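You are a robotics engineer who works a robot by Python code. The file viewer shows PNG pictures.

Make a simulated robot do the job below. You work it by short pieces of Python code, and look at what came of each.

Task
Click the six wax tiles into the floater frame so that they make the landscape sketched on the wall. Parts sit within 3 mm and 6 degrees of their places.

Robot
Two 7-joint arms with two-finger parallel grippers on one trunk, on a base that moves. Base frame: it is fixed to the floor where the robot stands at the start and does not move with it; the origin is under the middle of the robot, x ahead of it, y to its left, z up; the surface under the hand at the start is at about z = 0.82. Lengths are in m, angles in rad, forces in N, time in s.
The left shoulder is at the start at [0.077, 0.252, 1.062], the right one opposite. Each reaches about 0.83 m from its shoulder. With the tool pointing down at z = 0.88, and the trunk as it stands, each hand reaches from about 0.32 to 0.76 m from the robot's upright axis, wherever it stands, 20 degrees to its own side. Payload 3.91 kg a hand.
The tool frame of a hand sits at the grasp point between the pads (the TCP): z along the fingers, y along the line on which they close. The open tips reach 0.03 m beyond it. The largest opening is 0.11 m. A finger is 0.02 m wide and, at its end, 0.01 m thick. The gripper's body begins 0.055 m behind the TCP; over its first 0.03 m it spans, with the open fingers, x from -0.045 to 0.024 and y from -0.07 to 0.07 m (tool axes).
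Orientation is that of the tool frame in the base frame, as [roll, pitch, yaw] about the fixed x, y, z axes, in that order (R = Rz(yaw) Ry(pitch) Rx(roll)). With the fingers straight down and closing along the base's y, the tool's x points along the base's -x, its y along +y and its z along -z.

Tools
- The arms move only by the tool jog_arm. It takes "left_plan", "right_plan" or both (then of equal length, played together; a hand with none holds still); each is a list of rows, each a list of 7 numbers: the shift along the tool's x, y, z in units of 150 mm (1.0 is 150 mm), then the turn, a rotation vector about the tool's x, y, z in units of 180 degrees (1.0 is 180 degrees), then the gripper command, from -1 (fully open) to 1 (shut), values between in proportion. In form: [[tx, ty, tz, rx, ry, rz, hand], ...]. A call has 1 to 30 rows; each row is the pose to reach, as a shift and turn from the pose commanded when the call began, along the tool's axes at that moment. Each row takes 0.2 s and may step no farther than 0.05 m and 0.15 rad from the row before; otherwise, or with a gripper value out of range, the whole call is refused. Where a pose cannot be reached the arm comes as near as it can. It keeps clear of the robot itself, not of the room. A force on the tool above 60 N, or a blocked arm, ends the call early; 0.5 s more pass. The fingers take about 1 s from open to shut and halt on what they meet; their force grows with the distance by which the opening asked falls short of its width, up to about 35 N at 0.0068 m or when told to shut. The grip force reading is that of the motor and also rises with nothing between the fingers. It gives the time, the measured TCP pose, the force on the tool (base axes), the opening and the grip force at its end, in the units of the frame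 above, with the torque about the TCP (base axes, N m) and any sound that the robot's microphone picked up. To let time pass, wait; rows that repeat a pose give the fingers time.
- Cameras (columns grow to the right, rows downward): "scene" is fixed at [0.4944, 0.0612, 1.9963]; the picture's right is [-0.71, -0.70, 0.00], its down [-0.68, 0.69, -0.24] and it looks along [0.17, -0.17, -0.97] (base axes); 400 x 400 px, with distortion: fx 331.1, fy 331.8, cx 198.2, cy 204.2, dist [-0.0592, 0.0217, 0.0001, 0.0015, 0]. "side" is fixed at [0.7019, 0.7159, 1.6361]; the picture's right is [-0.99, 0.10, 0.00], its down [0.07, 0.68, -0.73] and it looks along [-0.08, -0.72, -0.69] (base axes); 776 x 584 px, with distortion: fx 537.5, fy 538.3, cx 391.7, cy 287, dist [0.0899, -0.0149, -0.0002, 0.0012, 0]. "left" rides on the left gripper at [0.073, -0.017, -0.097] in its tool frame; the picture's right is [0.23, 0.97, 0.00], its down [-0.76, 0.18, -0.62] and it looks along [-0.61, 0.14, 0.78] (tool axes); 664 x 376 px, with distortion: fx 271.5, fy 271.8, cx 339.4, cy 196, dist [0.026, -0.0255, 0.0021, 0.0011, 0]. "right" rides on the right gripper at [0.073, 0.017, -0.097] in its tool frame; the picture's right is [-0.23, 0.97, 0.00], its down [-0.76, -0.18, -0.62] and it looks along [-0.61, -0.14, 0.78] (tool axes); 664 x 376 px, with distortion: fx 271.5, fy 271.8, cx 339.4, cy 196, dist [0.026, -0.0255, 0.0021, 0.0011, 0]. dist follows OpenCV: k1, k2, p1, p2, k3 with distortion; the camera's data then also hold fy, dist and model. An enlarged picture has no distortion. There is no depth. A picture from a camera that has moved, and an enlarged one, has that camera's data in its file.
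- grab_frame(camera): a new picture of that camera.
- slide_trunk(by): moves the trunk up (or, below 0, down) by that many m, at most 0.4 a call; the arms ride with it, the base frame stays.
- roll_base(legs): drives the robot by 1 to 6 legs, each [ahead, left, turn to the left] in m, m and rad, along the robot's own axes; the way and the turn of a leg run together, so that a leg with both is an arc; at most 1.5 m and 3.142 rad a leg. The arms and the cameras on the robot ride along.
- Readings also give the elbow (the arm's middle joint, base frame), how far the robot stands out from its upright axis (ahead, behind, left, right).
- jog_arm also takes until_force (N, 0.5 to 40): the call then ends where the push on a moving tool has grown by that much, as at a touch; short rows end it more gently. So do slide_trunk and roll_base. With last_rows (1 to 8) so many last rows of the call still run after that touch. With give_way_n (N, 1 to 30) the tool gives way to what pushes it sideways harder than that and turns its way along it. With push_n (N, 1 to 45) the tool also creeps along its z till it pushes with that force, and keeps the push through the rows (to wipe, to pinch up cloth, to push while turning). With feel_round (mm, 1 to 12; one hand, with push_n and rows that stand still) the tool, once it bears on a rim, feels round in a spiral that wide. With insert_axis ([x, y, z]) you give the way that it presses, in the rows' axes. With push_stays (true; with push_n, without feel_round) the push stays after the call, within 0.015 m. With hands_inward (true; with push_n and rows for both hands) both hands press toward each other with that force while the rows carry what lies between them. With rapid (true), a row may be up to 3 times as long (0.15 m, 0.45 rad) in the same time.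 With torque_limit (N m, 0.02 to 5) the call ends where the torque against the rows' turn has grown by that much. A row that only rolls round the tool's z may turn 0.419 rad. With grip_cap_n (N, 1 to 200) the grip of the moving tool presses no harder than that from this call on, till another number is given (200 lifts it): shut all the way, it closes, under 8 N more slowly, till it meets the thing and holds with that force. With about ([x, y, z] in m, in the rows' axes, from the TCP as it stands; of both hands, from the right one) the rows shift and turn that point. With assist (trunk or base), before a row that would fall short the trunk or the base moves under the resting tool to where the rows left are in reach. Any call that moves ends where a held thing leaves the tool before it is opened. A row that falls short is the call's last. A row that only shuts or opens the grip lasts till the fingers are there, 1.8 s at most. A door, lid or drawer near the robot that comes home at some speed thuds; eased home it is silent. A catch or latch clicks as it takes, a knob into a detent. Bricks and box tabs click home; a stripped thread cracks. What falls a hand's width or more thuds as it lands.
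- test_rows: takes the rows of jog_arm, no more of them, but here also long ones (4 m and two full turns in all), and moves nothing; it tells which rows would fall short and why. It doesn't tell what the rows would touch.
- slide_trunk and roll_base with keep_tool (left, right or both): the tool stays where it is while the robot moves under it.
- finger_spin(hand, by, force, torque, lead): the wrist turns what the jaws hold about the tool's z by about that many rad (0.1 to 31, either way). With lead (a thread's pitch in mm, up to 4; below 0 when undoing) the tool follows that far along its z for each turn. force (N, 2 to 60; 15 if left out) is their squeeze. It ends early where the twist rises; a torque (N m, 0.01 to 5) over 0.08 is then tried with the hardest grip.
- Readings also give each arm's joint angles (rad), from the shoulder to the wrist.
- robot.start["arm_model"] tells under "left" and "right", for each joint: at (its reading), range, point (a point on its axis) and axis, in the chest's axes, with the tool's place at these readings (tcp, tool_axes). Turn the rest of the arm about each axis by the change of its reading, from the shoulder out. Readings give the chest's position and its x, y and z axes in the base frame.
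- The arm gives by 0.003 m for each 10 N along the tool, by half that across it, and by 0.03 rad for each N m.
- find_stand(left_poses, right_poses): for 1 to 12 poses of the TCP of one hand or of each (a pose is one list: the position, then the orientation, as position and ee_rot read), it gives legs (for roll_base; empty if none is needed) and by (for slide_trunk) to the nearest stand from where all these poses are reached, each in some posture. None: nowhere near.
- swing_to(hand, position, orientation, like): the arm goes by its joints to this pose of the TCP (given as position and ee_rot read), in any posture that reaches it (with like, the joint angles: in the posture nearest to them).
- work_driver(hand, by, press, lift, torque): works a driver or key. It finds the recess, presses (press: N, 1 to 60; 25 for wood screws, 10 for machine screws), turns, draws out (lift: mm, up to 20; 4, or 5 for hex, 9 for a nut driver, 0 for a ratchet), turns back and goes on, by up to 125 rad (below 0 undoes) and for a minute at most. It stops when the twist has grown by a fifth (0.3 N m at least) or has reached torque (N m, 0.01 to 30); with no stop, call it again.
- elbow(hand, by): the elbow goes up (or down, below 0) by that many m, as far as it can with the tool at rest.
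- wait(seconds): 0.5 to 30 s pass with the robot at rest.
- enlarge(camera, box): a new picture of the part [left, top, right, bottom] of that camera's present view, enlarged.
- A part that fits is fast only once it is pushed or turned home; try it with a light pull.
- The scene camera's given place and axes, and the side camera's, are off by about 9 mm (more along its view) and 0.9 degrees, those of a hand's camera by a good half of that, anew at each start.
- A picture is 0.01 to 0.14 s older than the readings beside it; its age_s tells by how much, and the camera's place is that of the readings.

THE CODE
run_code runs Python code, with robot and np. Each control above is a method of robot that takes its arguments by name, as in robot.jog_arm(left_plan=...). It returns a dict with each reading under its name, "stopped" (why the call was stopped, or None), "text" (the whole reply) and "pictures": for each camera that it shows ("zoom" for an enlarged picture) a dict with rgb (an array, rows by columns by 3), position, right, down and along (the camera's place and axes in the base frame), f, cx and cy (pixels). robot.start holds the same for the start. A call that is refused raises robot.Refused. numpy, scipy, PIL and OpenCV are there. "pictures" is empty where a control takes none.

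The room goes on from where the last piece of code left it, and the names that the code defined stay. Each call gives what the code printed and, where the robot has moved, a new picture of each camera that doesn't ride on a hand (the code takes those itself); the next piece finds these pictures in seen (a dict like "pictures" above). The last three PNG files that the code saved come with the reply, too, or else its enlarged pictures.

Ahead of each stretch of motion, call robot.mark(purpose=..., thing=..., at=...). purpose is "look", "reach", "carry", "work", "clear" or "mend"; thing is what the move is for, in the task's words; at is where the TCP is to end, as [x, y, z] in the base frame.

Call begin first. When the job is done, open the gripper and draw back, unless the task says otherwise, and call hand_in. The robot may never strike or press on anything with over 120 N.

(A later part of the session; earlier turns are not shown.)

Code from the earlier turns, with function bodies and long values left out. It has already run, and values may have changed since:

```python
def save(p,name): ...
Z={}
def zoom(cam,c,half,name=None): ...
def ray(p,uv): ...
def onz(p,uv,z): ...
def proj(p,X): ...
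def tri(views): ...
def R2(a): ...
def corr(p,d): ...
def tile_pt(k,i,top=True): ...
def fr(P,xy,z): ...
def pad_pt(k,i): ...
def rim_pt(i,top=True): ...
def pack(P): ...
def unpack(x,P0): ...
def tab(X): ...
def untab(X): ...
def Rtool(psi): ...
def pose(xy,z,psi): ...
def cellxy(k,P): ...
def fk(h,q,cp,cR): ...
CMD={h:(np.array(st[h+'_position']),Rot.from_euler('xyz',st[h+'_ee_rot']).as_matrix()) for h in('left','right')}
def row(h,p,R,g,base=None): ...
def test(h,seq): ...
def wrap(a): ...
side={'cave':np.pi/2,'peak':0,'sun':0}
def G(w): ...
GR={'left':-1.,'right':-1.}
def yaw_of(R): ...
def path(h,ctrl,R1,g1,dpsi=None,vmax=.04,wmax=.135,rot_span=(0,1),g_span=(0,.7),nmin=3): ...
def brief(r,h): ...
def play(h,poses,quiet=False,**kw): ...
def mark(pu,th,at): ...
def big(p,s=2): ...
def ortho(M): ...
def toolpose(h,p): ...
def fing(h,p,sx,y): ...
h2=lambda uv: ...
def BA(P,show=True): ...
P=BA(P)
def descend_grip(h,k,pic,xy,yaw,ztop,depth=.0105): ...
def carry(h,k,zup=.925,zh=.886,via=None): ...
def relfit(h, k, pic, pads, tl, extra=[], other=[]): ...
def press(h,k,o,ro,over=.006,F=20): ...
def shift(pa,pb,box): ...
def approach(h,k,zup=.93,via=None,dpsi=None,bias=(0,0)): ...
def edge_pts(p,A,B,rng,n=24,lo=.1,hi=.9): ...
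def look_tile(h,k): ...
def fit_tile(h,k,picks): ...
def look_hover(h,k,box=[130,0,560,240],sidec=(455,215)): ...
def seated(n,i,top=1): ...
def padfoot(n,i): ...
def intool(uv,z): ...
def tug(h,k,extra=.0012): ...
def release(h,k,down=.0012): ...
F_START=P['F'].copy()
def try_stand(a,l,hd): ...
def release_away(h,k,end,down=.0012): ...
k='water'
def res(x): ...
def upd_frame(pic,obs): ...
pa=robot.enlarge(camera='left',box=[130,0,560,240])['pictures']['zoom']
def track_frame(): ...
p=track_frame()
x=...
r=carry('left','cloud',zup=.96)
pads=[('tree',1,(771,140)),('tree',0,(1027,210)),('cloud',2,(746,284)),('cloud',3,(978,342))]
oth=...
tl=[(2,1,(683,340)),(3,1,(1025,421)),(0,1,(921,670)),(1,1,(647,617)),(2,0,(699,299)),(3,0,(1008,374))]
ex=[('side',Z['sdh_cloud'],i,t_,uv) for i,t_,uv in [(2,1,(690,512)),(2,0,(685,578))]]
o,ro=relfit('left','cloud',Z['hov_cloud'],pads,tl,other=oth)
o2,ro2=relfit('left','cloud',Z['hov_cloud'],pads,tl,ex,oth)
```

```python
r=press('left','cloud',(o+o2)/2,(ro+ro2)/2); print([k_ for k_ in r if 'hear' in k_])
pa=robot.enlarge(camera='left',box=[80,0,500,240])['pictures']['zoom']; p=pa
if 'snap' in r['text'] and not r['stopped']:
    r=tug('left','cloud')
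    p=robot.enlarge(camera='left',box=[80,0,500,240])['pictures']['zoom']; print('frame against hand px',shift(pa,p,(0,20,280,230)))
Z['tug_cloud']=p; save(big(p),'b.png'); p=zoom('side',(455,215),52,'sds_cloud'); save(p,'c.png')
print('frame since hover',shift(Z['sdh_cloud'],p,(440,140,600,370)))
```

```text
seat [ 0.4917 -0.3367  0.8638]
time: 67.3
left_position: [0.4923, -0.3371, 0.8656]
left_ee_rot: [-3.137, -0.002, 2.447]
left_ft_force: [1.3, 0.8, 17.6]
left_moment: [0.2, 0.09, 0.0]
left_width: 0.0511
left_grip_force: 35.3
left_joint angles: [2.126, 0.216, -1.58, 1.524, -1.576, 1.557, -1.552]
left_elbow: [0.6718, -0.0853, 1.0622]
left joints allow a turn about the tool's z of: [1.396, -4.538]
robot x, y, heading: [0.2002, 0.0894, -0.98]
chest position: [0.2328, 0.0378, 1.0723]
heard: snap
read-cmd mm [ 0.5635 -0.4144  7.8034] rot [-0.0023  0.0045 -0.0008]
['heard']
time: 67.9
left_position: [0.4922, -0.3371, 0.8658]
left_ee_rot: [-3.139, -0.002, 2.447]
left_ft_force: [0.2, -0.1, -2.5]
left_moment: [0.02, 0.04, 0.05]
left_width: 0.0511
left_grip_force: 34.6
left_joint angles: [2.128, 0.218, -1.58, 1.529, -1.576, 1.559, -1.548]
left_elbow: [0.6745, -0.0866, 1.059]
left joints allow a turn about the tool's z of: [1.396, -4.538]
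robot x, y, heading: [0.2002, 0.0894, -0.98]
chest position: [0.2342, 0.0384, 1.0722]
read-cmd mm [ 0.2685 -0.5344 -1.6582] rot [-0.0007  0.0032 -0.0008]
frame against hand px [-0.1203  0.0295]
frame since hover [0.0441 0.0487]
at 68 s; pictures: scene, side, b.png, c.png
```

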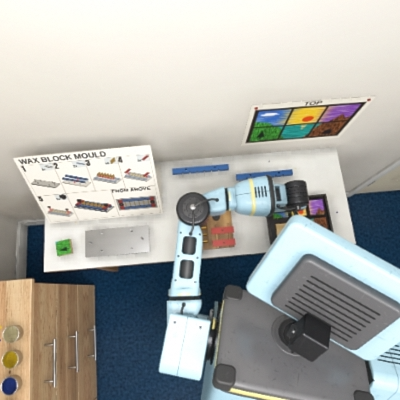

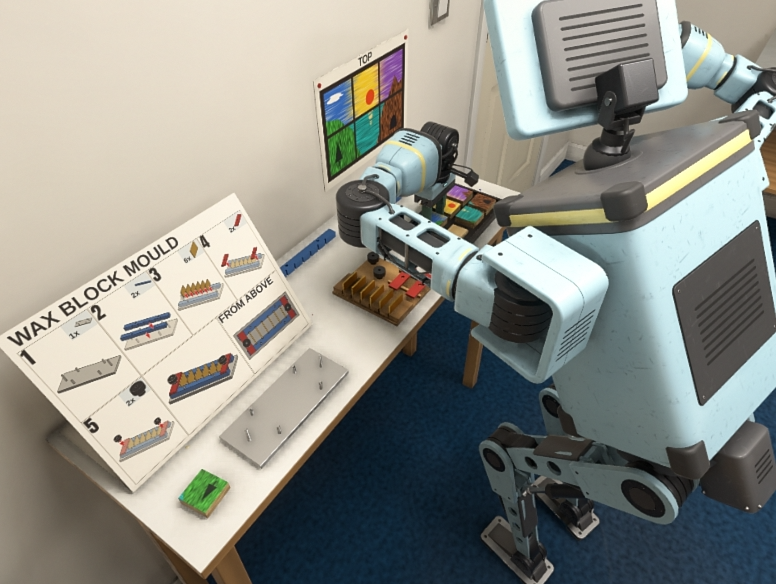

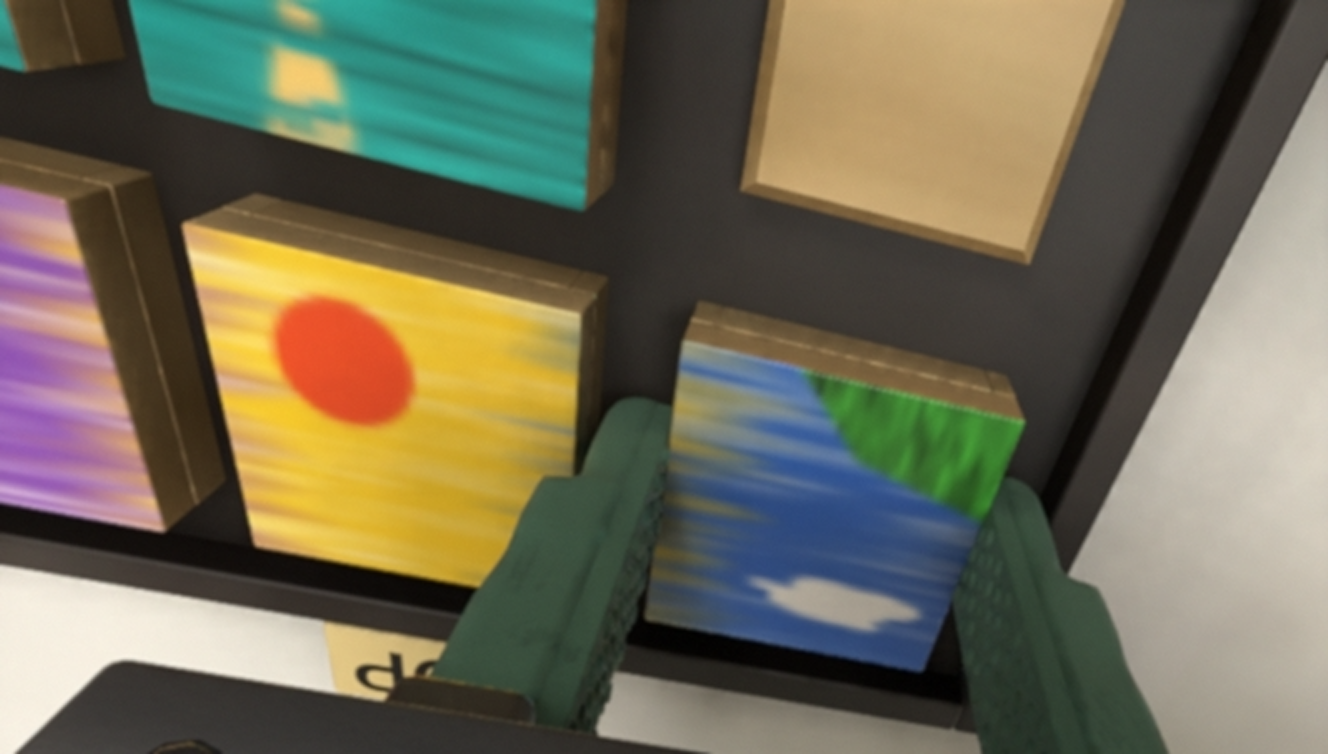

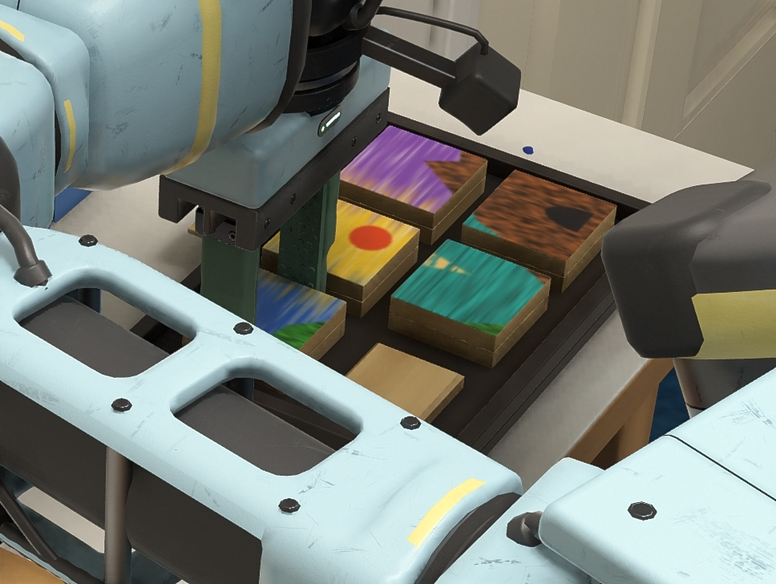

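```python
def letgo(h,k,down=.0012):
    p0,R=CMD[h]; p1=p0-[0,0,down]
    mark('clear','wax tile (%s)'%k,p1)
    return play(h,[(p1,R,G(.0475)),(p1,R,G(.0543))])
r=letgo('left','cloud')
p=zoom('side',(455,215),52); print('frame since hover',shift(Z['sdh_cloud'],p,(440,140,600,370)),'sun',shift(Z['sds_cloud'],p,(345,205,420,300)))
p=robot.enlarge(camera='left',box=[80,0,500,240])['pictures']['zoom']; print('frame against hand px',shift(Z['tug_cloud'],p,(0,20,280,230))); save(big(p),'b.png')
```

```text
time: 68.6
left_position: [0.4932, -0.3375, 0.8672]
left_ee_rot: [-3.139, -0.002, 2.447]
left_ft_force: [0.9, 0.2, 0.1]
left_moment: [0.01, -0.01, 0.01]
left_width: 0.0545
left_grip_force: 0.0
left_joint angles: [2.129, 0.218, -1.578, 1.527, -1.574, 1.56, -1.548]
left_elbow: [0.6713, -0.087, 1.0584]
left joints allow a turn about the tool's z of: [1.396, -4.538]
robot x, y, heading: [0.2002, 0.0894, -0.98]
chest position: [0.2341, 0.0386, 1.0724]
heard: pop
read-cmd mm [ 1.2685 -0.9344  0.9418] rot [-0.0007  0.0032 -0.0008]
frame since hover [-0.1797  0.2561] sun [ 0.3456 -0.303 ]
frame against hand px [ 0.4909 -1.308 ]
at 69 s; pictures: scene, side, b.png
```

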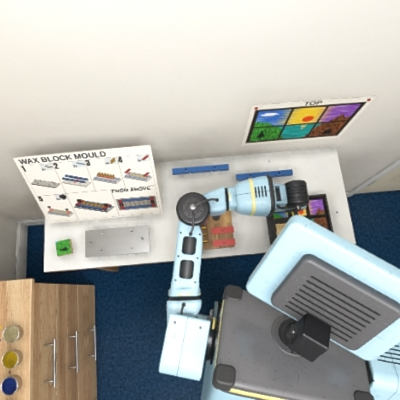

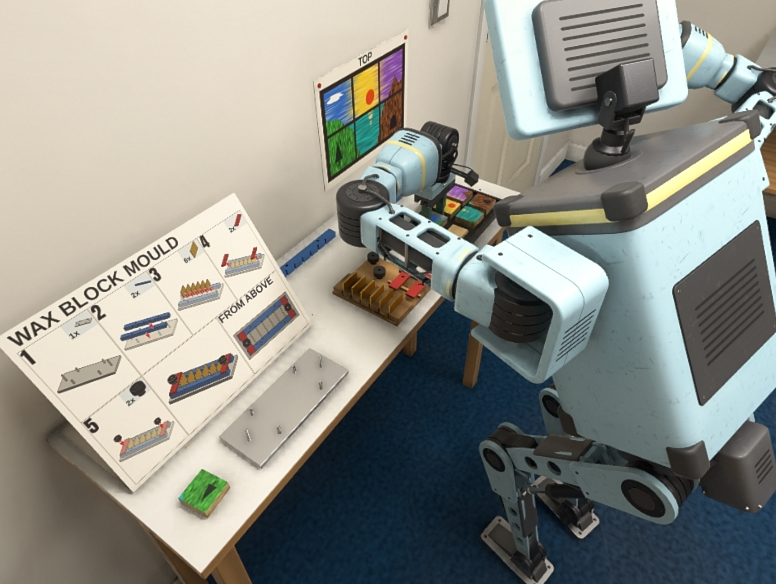

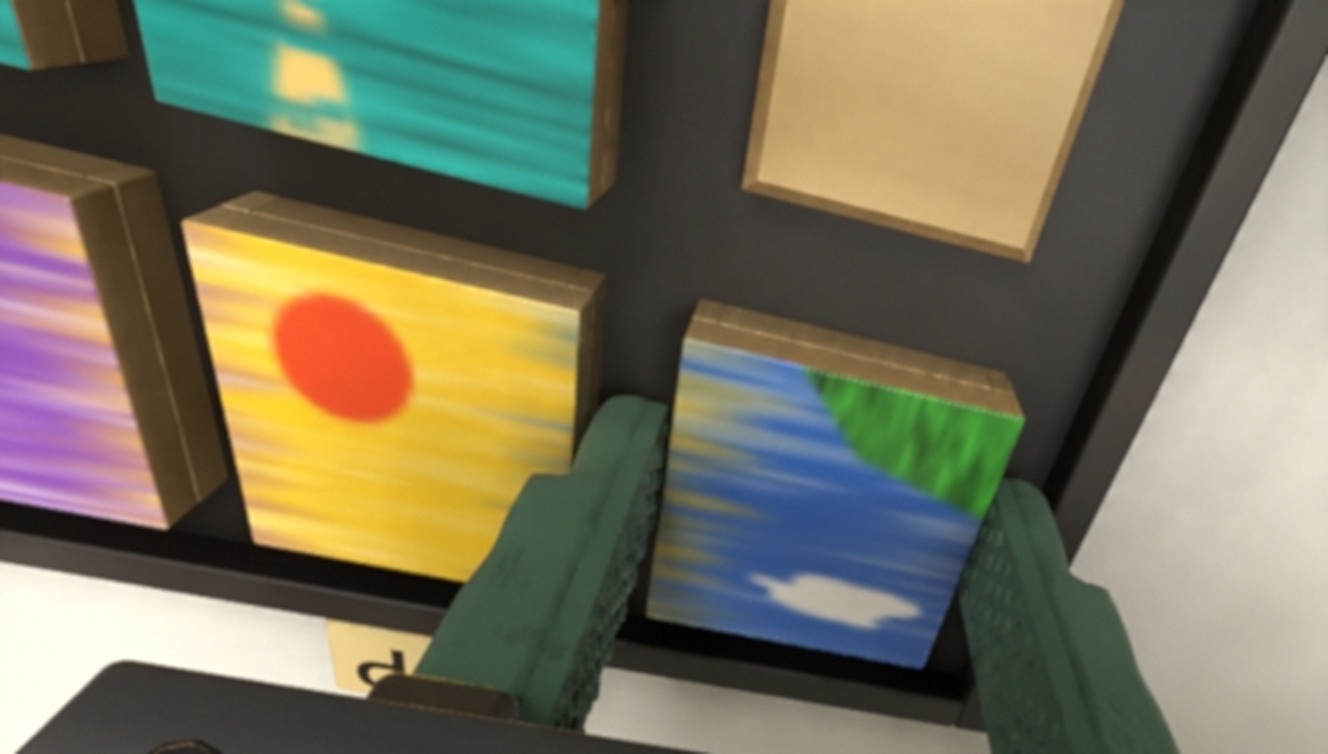

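```python
pa=Z['tug_cloud']; pb=p
for n,b in [('peak',(0,80,85,270)),('sun',(120,125,250,240)),('water',(70,0,315,100)),('pad',(365,20,565,140)),('cloud',(345,155,485,335)),('rim/tab',(130,295,205,350)),('rim L',(560,20,660,240))]: print('hand',n,shift(pa,pb,b))
pa=Z['sds_cloud']; pb=zoom('side',(455,215),52,'sd_pop')
for n,b in [('peak',(370,135,470,215)),('cave',(480,175,595,270)),('water',(410,255,540,360)),('sun',(348,215,410,275)),('pad',(375,350,460,400)),('cloud',(270,300,345,345)),('rim',(480,370,560,440))]: print('side',n,shift(pa,pb,b))
save(big(pb),'c.png')
```

```text
hand peak [ 1.8752 -1.3324]
hand sun [-0.5543 -1.6225]
hand water [ 1.6318 -0.995 ]
hand pad [ 0.2441 -0.961 ]
hand cloud [ 0.5493 -1.3404]
hand rim/tab [-0.0201 -1.0002]
hand rim L [-0.5586 -0.8676]
side peak [-0.2694  0.1986]
side cave [-0.3105  0.201 ]
side water [-0.1804  0.2046]
side sun [ 0.366  -0.3507]
side pad [-0.0325  0.183 ]
side cloud [ 0.526  -0.3901]
side rim [-0.161   0.2803]
at 69 s; pictures: c.png
```

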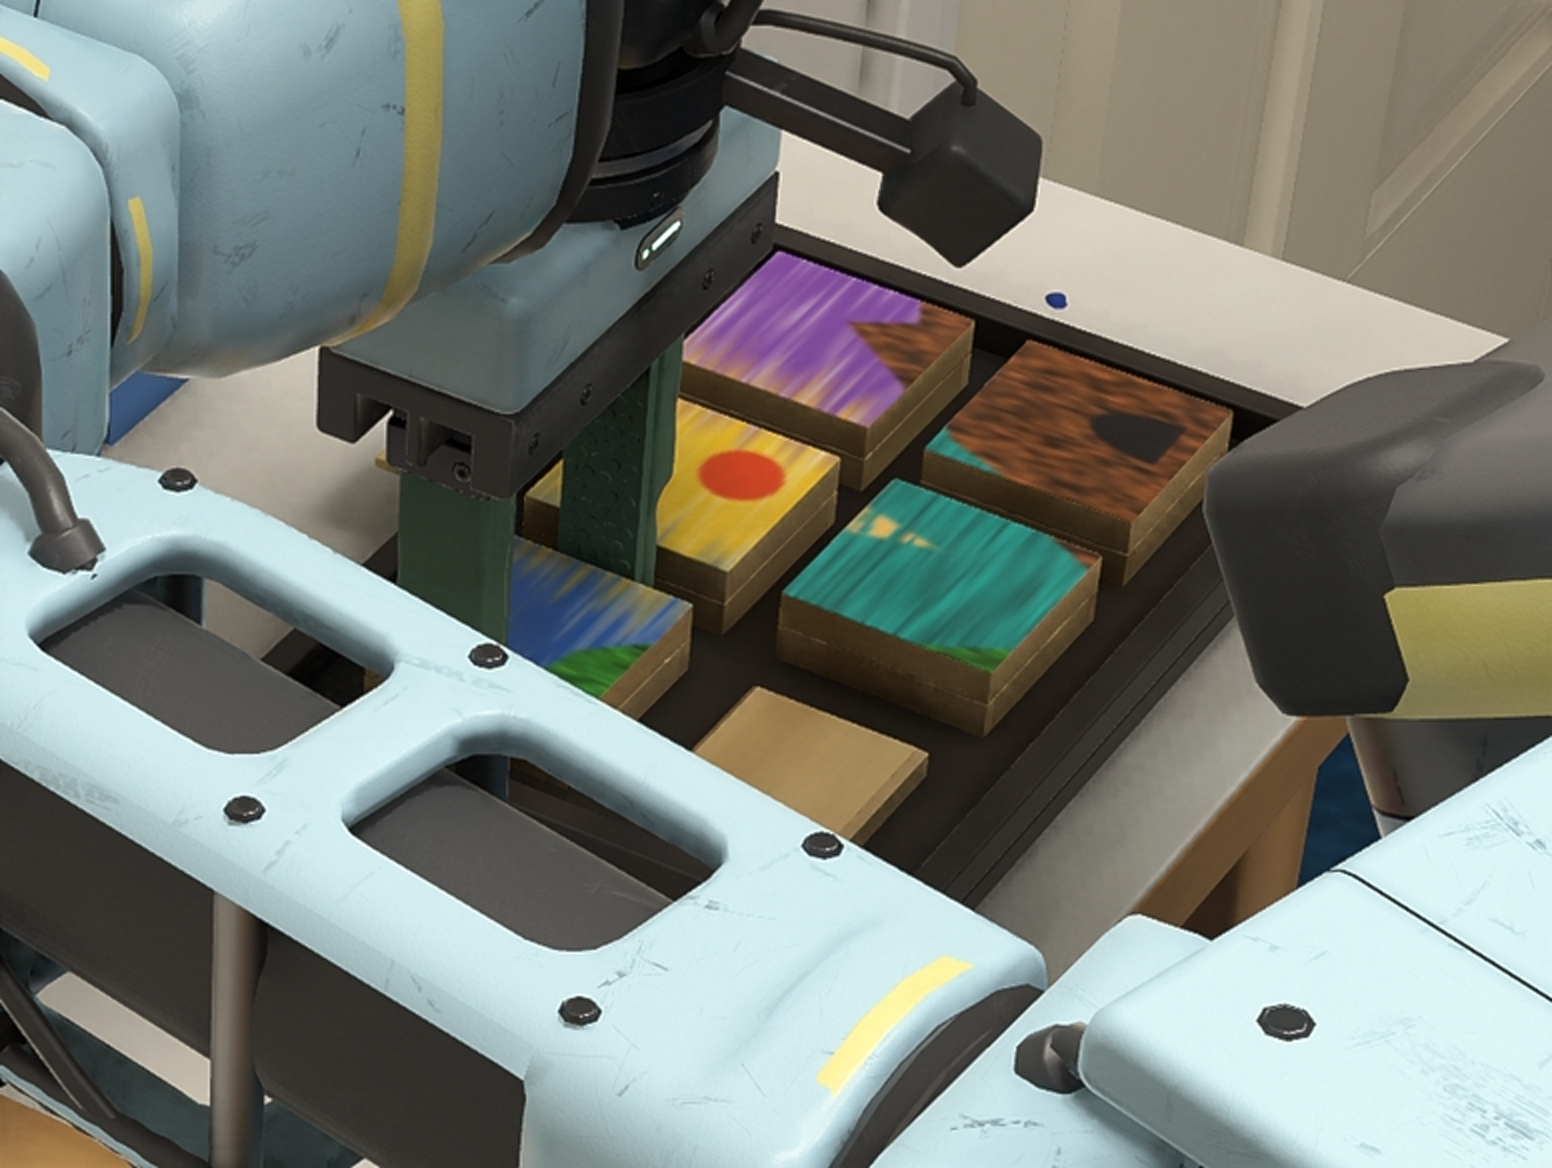

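```python
h='left'; p0,R0=CMD[h]; g=GR[h]
c=cellxy('sun',P)+(p0[:2]-cellxy('cloud',P))*.5; tgt=np.r_[c,.888]
head=[(p0+[0,0,.007],R0,g),(p0+[0,0,.018],R0,g)]
CMD[h]=(head[-1][0],R0)
pl=path(h,[np.r_[p0[:2],.905],np.r_[c,.905],tgt],Rtool(P['F'][2]),g,rot_span=(.05,1))
CMD[h]=(p0,R0); n=len(pl)
pl=[(a,b,G(.060) if 2<=i<n//2+1 else (g if i<2 else G(.0556))) for i,(a,b,_) in enumerate(pl)]
t_=robot.test_rows(left_plan=[row(h,*x) for x in head+pl])['text']; print(n,t_); assert t_.startswith('every')
mark('mend','wax tile (sun)',np.r_[c,.869])
r=play(h,head+pl)
p=robot.enlarge(camera='left',box=[130,0,500,240])['pictures']['zoom']; Z['mend0']=p; save(big(p),'b.png')
p=robot.enlarge(camera='left',box=[245,75,435,210])['pictures']['zoom']; Z['pre_sun']=p; save(big(p),'a.png')
p=zoom('side',(455,215),52,'sd_m0'); save(big(p),'c.png')
```

```text
15 every row is in reach
time: 72.2
left_position: [0.4503, -0.3915, 0.8879]
left_ee_rot: [3.137, 0.005, -2.267]
left_ft_force: [-0.3, -1.4, 0.6]
left_moment: [0.02, -0.01, -0.03]
left_width: 0.0551
left_grip_force: 0.0
left_joint angles: [2.18, -0.003, -1.588, 1.236, -1.518, 1.574, -0.049]
left_elbow: [0.6118, -0.1296, 1.0783]
left joints allow a turn about the tool's z of: [2.967, -2.967]
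robot x, y, heading: [0.2002, 0.0894, -0.98]
chest position: [0.2333, 0.0365, 1.072]
heard: snap
read-cmd mm [-0.1104 -2.2543 -0.1   ] rot [ 0.0068  0.0003 -0.0046]
at 72 s; pictures: scene, side, b.png, a.png, c.png
```

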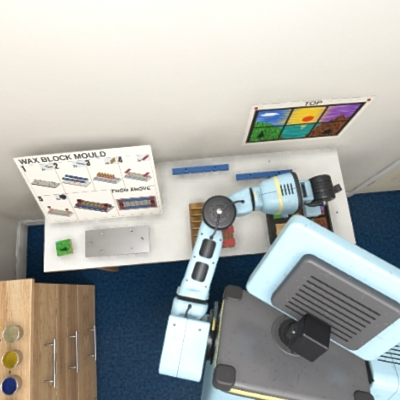

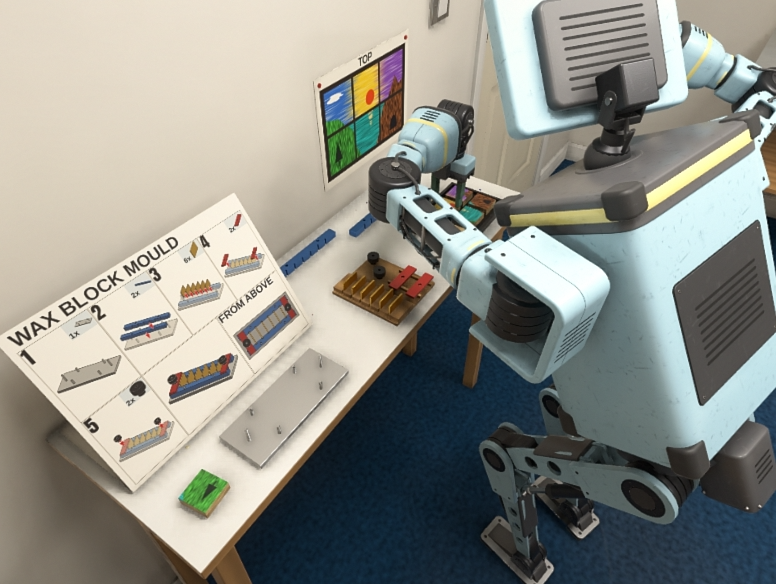

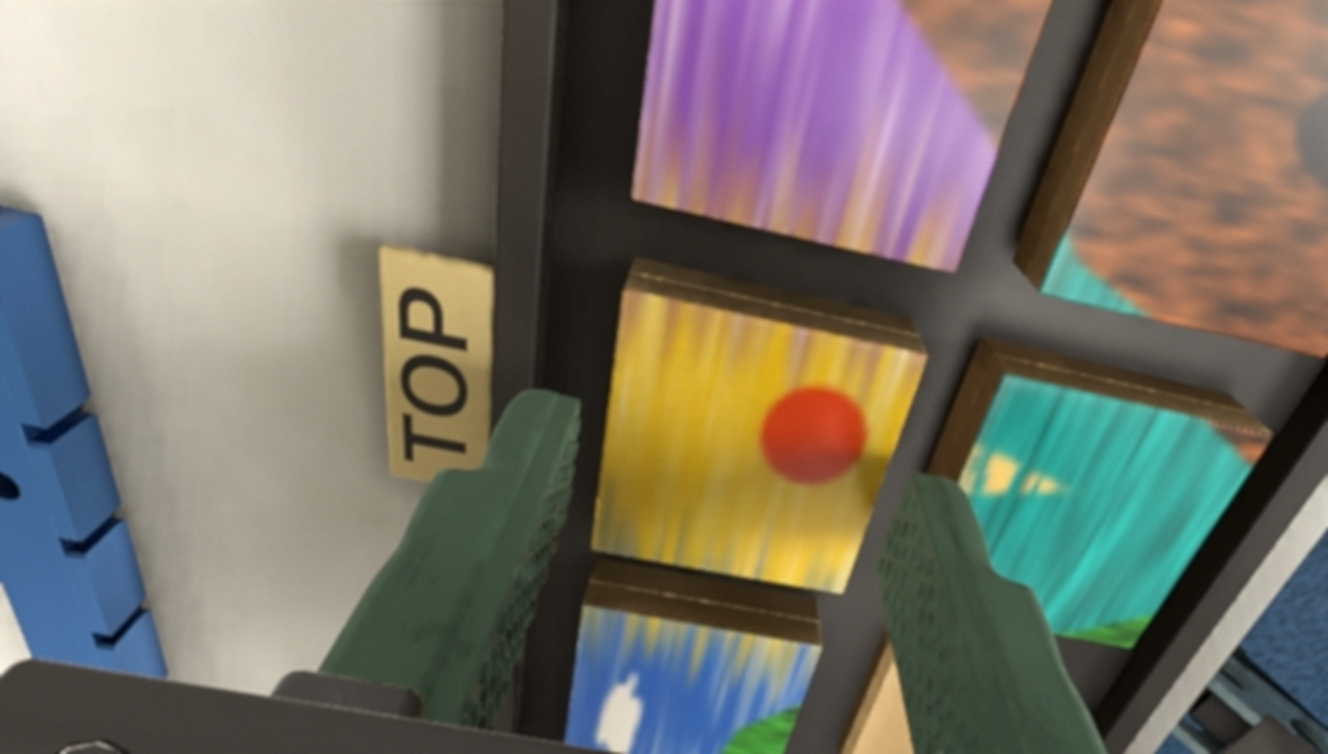

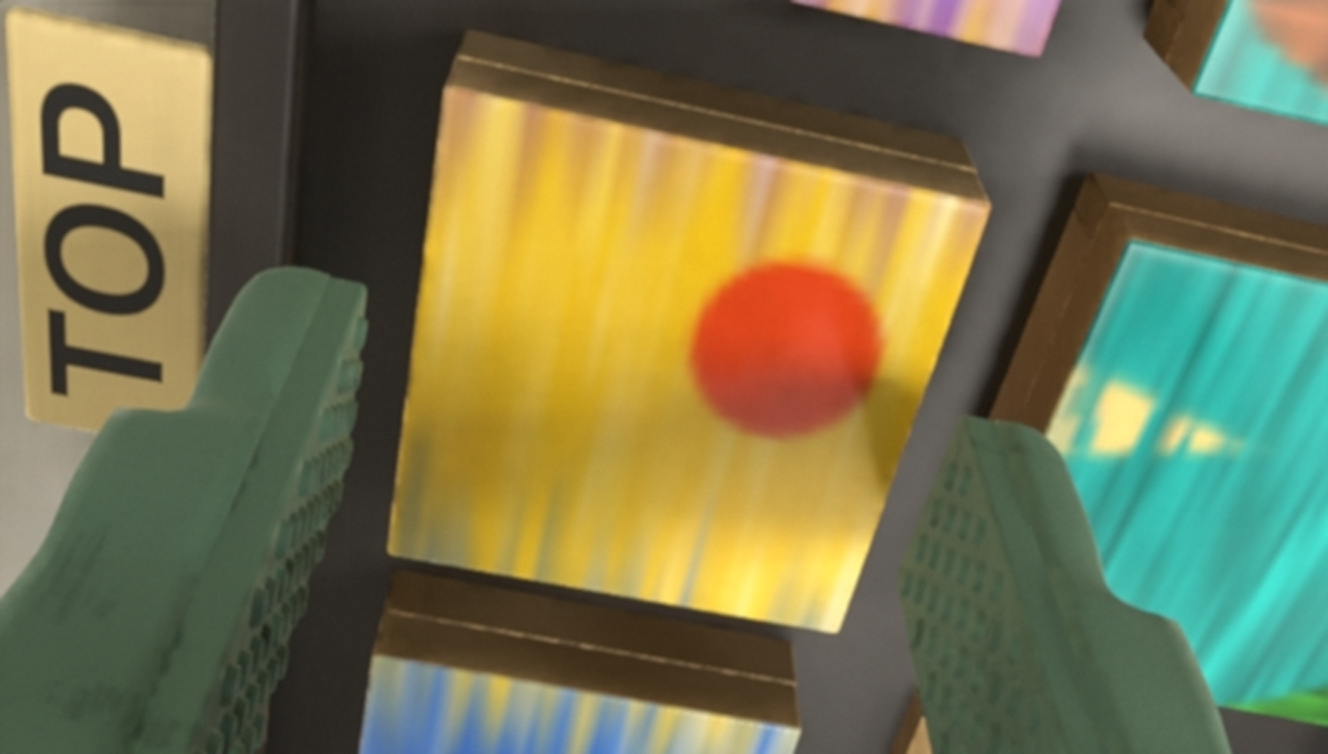

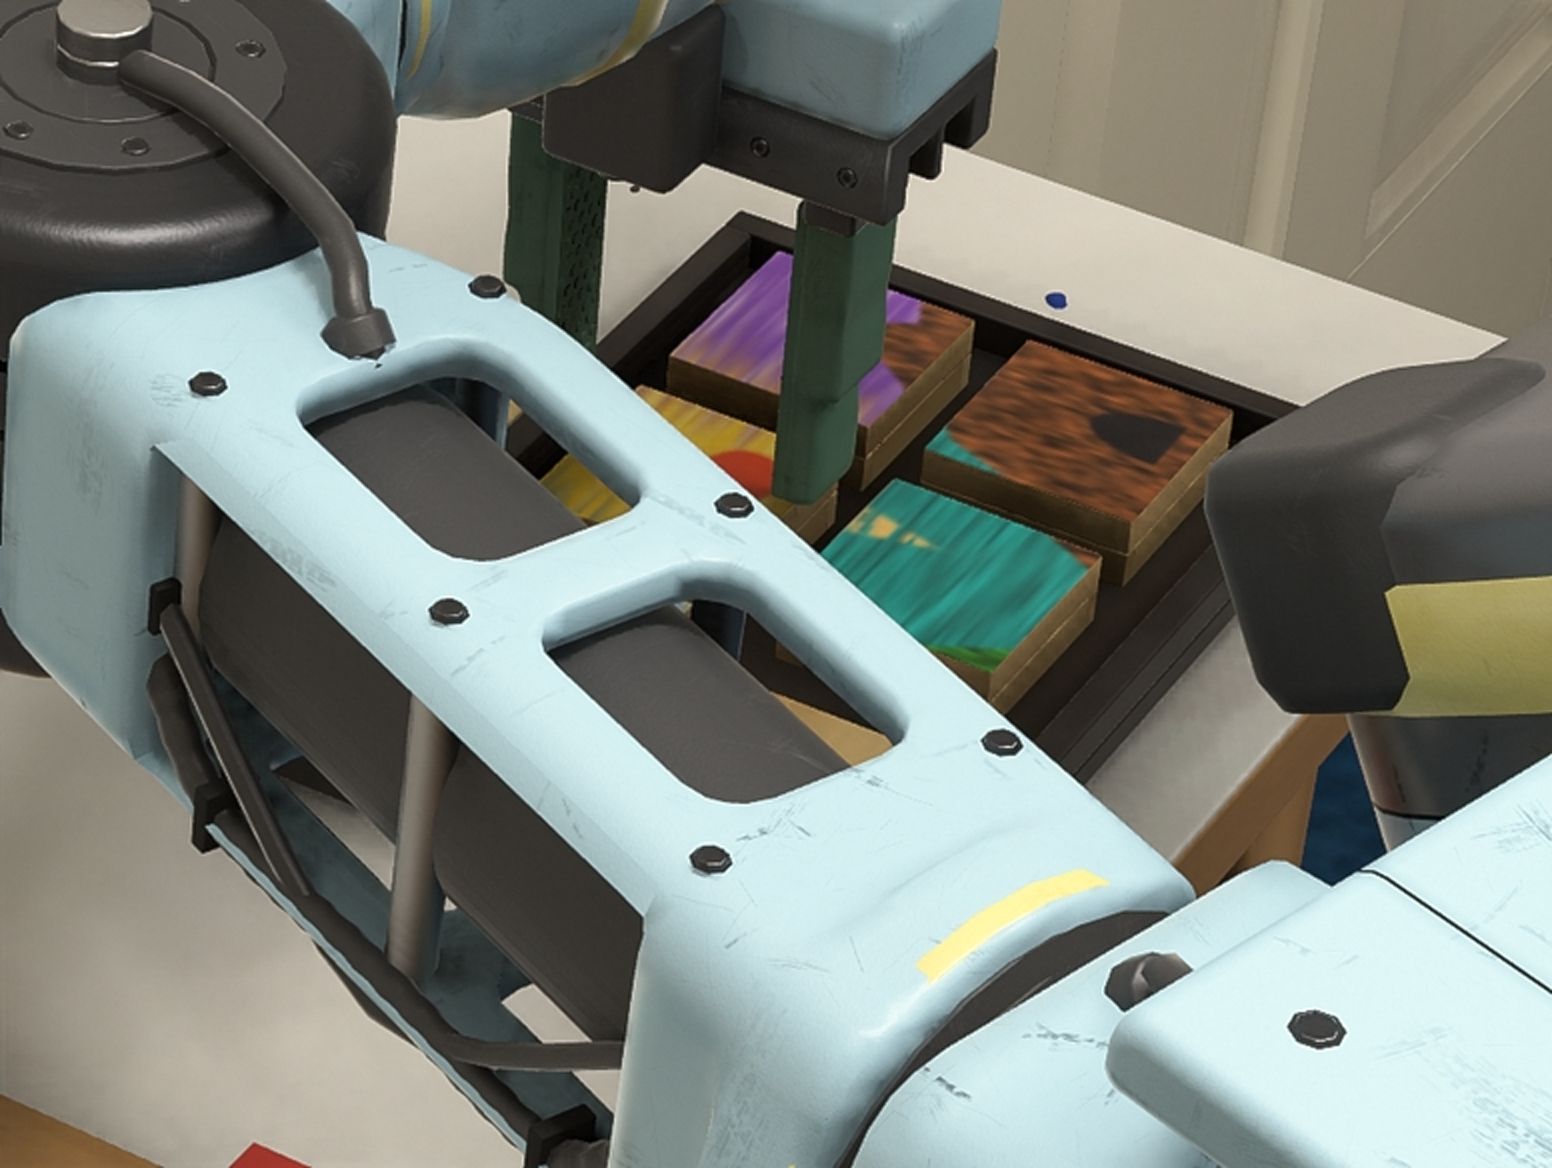

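```python
print('frame',shift(Z['sd_pop'],Z['sd_m0'],(470,170,600,340)))
P['sun']=np.r_[cellxy('sun',P),P['F'][2]]; side['sun']=0
x=fit_tile('left','sun',[(1,1,(444,83)),(2,1,(991,206)),(3,1,(838,634)),(0,1,(387,553)),(1,0,(466,29)),(2,0,(963,140))])
pic=Z['pre_sun']; t,R=toolpose('left',pic); loc=R.T@(np.r_[x[:2],x[3]]-t); print('tile in tool',loc, wrap(x[2]-yaw_of(R)))
qq=corr(pic,P['left'])
for uv in [(368,285),(967,416),(898,575)]:
    d=R.T@ray(qq,h2(uv))[0]; o_=R.T@(qq['position']-t); print('tip',(o_+d*(.03-o_[2])/d[2])*1e3)
d=np.r_[x[:2],x[3]]-(t+R@[0,0,.03-.007]); print(d); assert np.linalg.norm(d[:2])<.004
p0,R0=CMD['left']; R1=Rtool(yaw_of(R0)+wrap(x[2]-yaw_of(R))); tgt=p0+d; g=GR['left']
pl=[(np.r_[tgt[:2],z],R1,g) for z in np.linspace(p0[2],tgt[2],6)[1:]]
mark('mend','wax tile (sun)',tgt)
r=play('left',pl,until_force=4)
if not r['stopped']:
    r=play('left',[(tgt,R1,G(.045))])
    pa=robot.enlarge(camera='left',box=[130,0,500,240])['pictures']['zoom']
    mark('work','wax tile (sun), light pull',tgt+[0,0,.0017])
    r=play('left',[(tgt+[0,0,.0017],R1,G(.045))])
    p=robot.enlarge(camera='left',box=[130,0,500,240])['pictures']['zoom']; Z['mend1']=p; print('frame against hand',shift(pa,p,(300,5,660,125))); save(big(p),'b.png')
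```

```text
frame [ 0.461  -0.1629]
tile [ 0.4495 -0.3886 -2.2493  0.8465] was [ 0.451  -0.3911 -2.2624] rms 0.5536188222812491
tile in tool [-0.0006  0.0016  0.0417] 0.01799729375175252
tip [  9.7163 -28.0505  30.    ]
tip [ 9.7282 28.4807 30.    ]
tip [-9.13   28.0617 30.    ]
[-0.0008  0.0016 -0.0187]
time: 73.5
left_position: [0.4507, -0.3889, 0.8688]
left_ee_rot: [3.138, -0.002, -2.242]
left_ft_force: [-0.5, 0.4, 0.2]
left_moment: [-0.03, 0.02, 0.01]
left_width: 0.0551
left_grip_force: 0.1
left_joint angles: [2.15, 0.007, -1.604, 1.255, -1.541, 1.545, -0.016]
left_elbow: [0.6154, -0.1306, 1.0663]
left joints allow a turn about the tool's z of: [2.967, -2.967]
robot x, y, heading: [0.2002, 0.0894, -0.98]
chest position: [0.2334, 0.0365, 1.072]
read-cmd mm [ 1.1053 -1.2265 -0.5394] rot [0.0007 0.0041 0.0024]
time: 74.3
left_position: [0.4506, -0.3888, 0.8689]
left_ee_rot: [3.138, -0.002, -2.242]
left_ft_force: [-0.3, -0.3, 2.6]
left_mean force: [-0.13, 0.6, 0.44]
left_moment: [0.05, -0.02, 0.0]
left_width: 0.0509
left_grip_force: 34.5
left_joint angles: [2.15, 0.007, -1.604, 1.255, -1.541, 1.545, -0.016]
left_elbow: [0.6154, -0.1306, 1.0663]
left joints allow a turn about the tool's z of: [2.967, -2.967]
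robot x, y, heading: [0.2002, 0.0894, -0.98]
chest position: [0.2333, 0.0367, 1.0721]
read-cmd mm [ 1.0053 -1.1265 -0.4394] rot [0.0007 0.0041 0.0024]
time: 74.7
left_position: [0.4506, -0.3889, 0.8689]
left_ee_rot: [3.136, -0.002, -2.242]
left_ft_force: [0.2, -0.7, -2.4]
left_moment: [-0.04, 0.02, 0.0]
left_width: 0.0509
left_grip_force: 34.6
left_joint angles: [2.152, 0.007, -1.604, 1.255, -1.539, 1.545, -0.016]
left_elbow: [0.6154, -0.1306, 1.0663]
left joints allow a turn about the tool's z of: [2.967, -2.967]
robot x, y, heading: [0.2002, 0.0894, -0.98]
chest position: [0.2334, 0.0364, 1.072]
read-cmd mm [ 1.0053 -1.2265 -2.1394] rot [0.0019 0.0056 0.0024]
frame against hand [-0.0315  0.0036]
at 75 s; pictures: scene, side, b.png
```

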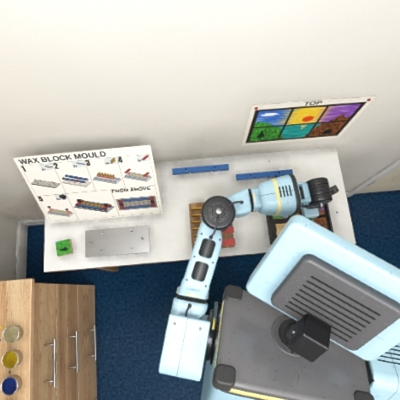

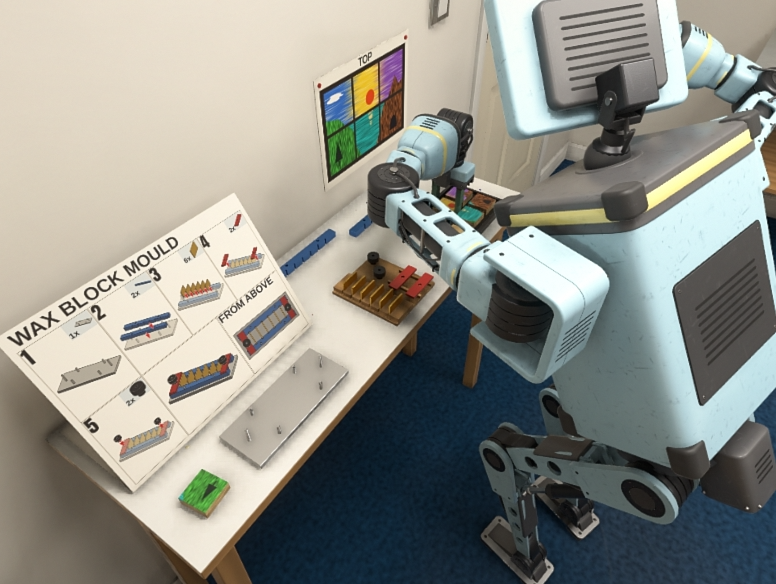

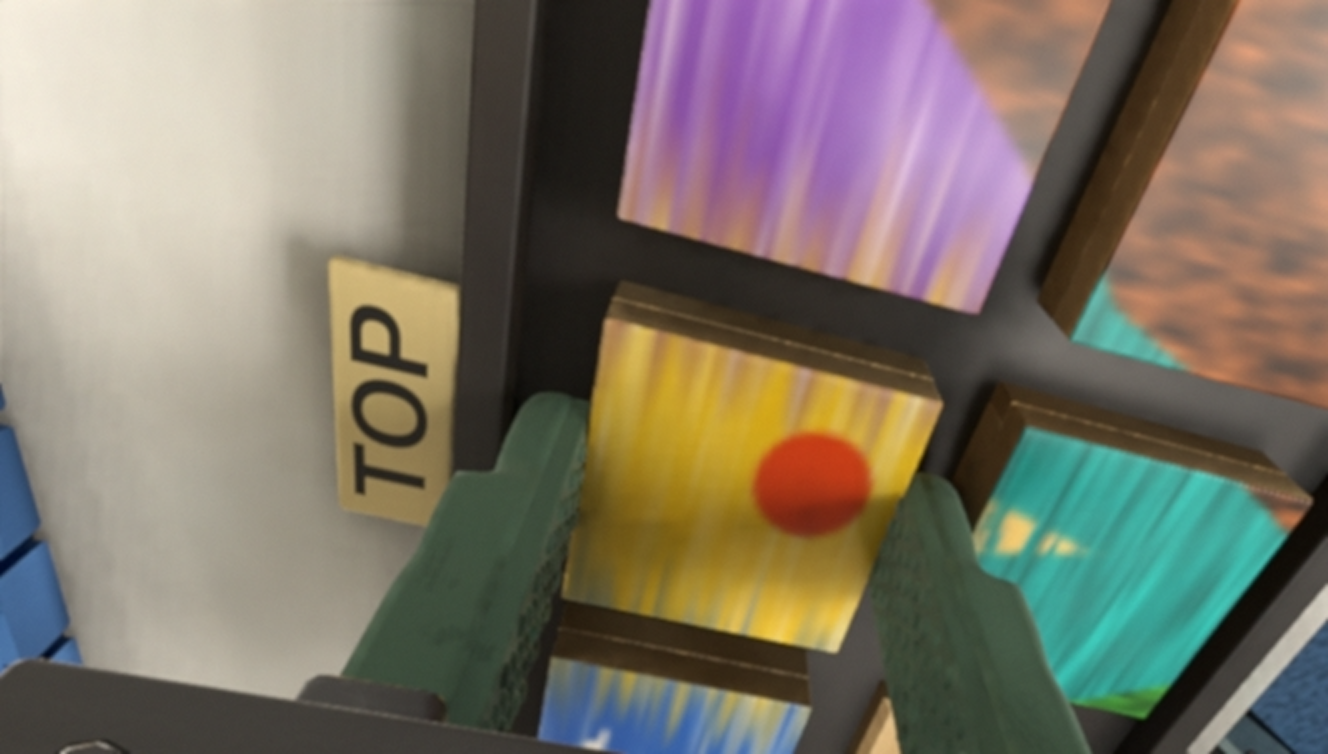

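```python
h='left'; p0,R=CMD[h]; p1=p0-[0,0,.001]; g=G(.0543)
mark('clear','wax tile (sun)',p1+[0,0,.02])
r=play(h,[(p1,R,G(.045)),(p1,R,g),(p1+[0,0,.007],R,g),(p1+[0,0,.02],R,g)],quiet=True); print(r['left_width'],r['left_ft_force'],r.get('heard'))
assert not r['stopped'] and not r.get('heard')
k='tree'; tgt=np.r_[P[k][:2],.9]; p0=CMD[h][0]
pl=path(h,[np.r_[p0[:2]*.95+tgt[:2]*.05,.95],np.r_[tgt[:2],.96],tgt],Rtool(P[k][2]+side[k]),G(.072),g_span=(.1,.7),vmax=.045)
t_=robot.test_rows(left_plan=[row(h,*x) for x in pl]+[row(h,tgt-[0,0,.045],pl[-1][1],0)])['text']; print(len(pl),t_); assert t_.startswith('every')
mark('reach','wax tile (tree)',np.r_[P[k][:2],.859])
r=play(h,pl); p=look_tile(h,k); p=track_frame(); Z['sd_five']=p; save(big(p),'c.png')
```

```text
read-cmd mm [ 0.7053 -0.9265 -0.0394] rot [0.0019 0.0056 0.0024]
0.054 [-0.6, 0.4, -0.3] pop
Traceback (most recent call last):
  File "code42", line 5, in <module>
    assert not r['stopped'] and not r.get('heard')
           ^^^^^^^^^^^^^^^^^^^^^^^^^^^^^^^^^^^^^^^
AssertionError
at 76 s; pictures: scene, side
```

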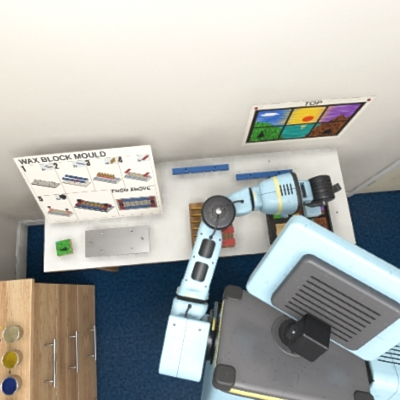

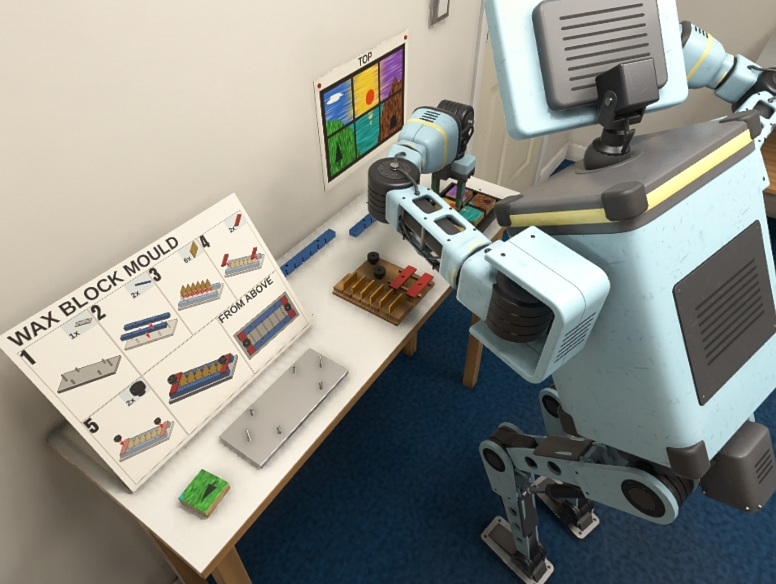

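```python
print(r['text'])
pb=zoom('side',(455,215),52,'sd_m2'); save(big(pb),'c.png'); pa=Z['sd_m0']
for n,b in [('peak',(450,140,490,200)),('peak2',(335,135,385,205)),('cave',(480,175,595,270)),('water',(460,250,550,330)),('rim',(545,300,605,380)),('rimTR',(320,100,390,125))]: print('side',n,shift(pa,pb,b))
pb=robot.enlarge(camera='left',box=[130,0,500,240])['pictures']['zoom']; Z['mend2']=pb; save(big(pb),'b.png')
```

```text
time: 75.9
left_position: [0.4503, -0.3886, 0.89]
left_ee_rot: [3.136, -0.002, -2.242]
left_ft_force: [-0.6, 0.4, -0.3]
left_moment: [-0.01, -0.01, 0.02]
left_width: 0.054
left_grip_force: 0.1
left_joint angles: [2.18, 0.003, -1.581, 1.248, -1.518, 1.574, -0.019]
left_elbow: [0.6129, -0.1285, 1.0756]
right_position: [0.0441, -0.4871, 1.0004]
right_ee_rot: [-3.139, -0.002, 3.033]
right_ft_force: [-0.4, 0.4, -0.1]
right_moment: [0.0, -0.01, 0.03]
right_width: 0.1101
right_grip_force: 0.1
right_joint angles: [-0.112, 1.67, 1.033, 2.019, 1.801, -1.854, -0.314]
right_elbow: [-0.2108, -0.3416, 1.1007]
left joints allow a turn about the tool's z of: [2.967, -2.967]
trunk travel left (down, up): [-0.324, 0.19]
robot x, y, heading: [0.2002, 0.0894, -0.98]
stands out: [0.598, 0.312, 0.307, 0.649]
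chest position: [0.2333, 0.0367, 1.072]
chest axes: [[0.4717, -0.7018, -0.5339], [0.83, 0.5578, 0.0], [0.2978, -0.4431, 0.8456]]
heard: pop
side peak [-0.2586 -0.1127]
side peak2 [-0.2908 -0.0695]
side cave [-0.0689 -0.4907]
side water [-0.2222 -2.0147]
side rim [-0.0257 -0.4191]
side rimTR [-0.4274 -0.0425]
at 76 s; pictures: c.png, b.png
```

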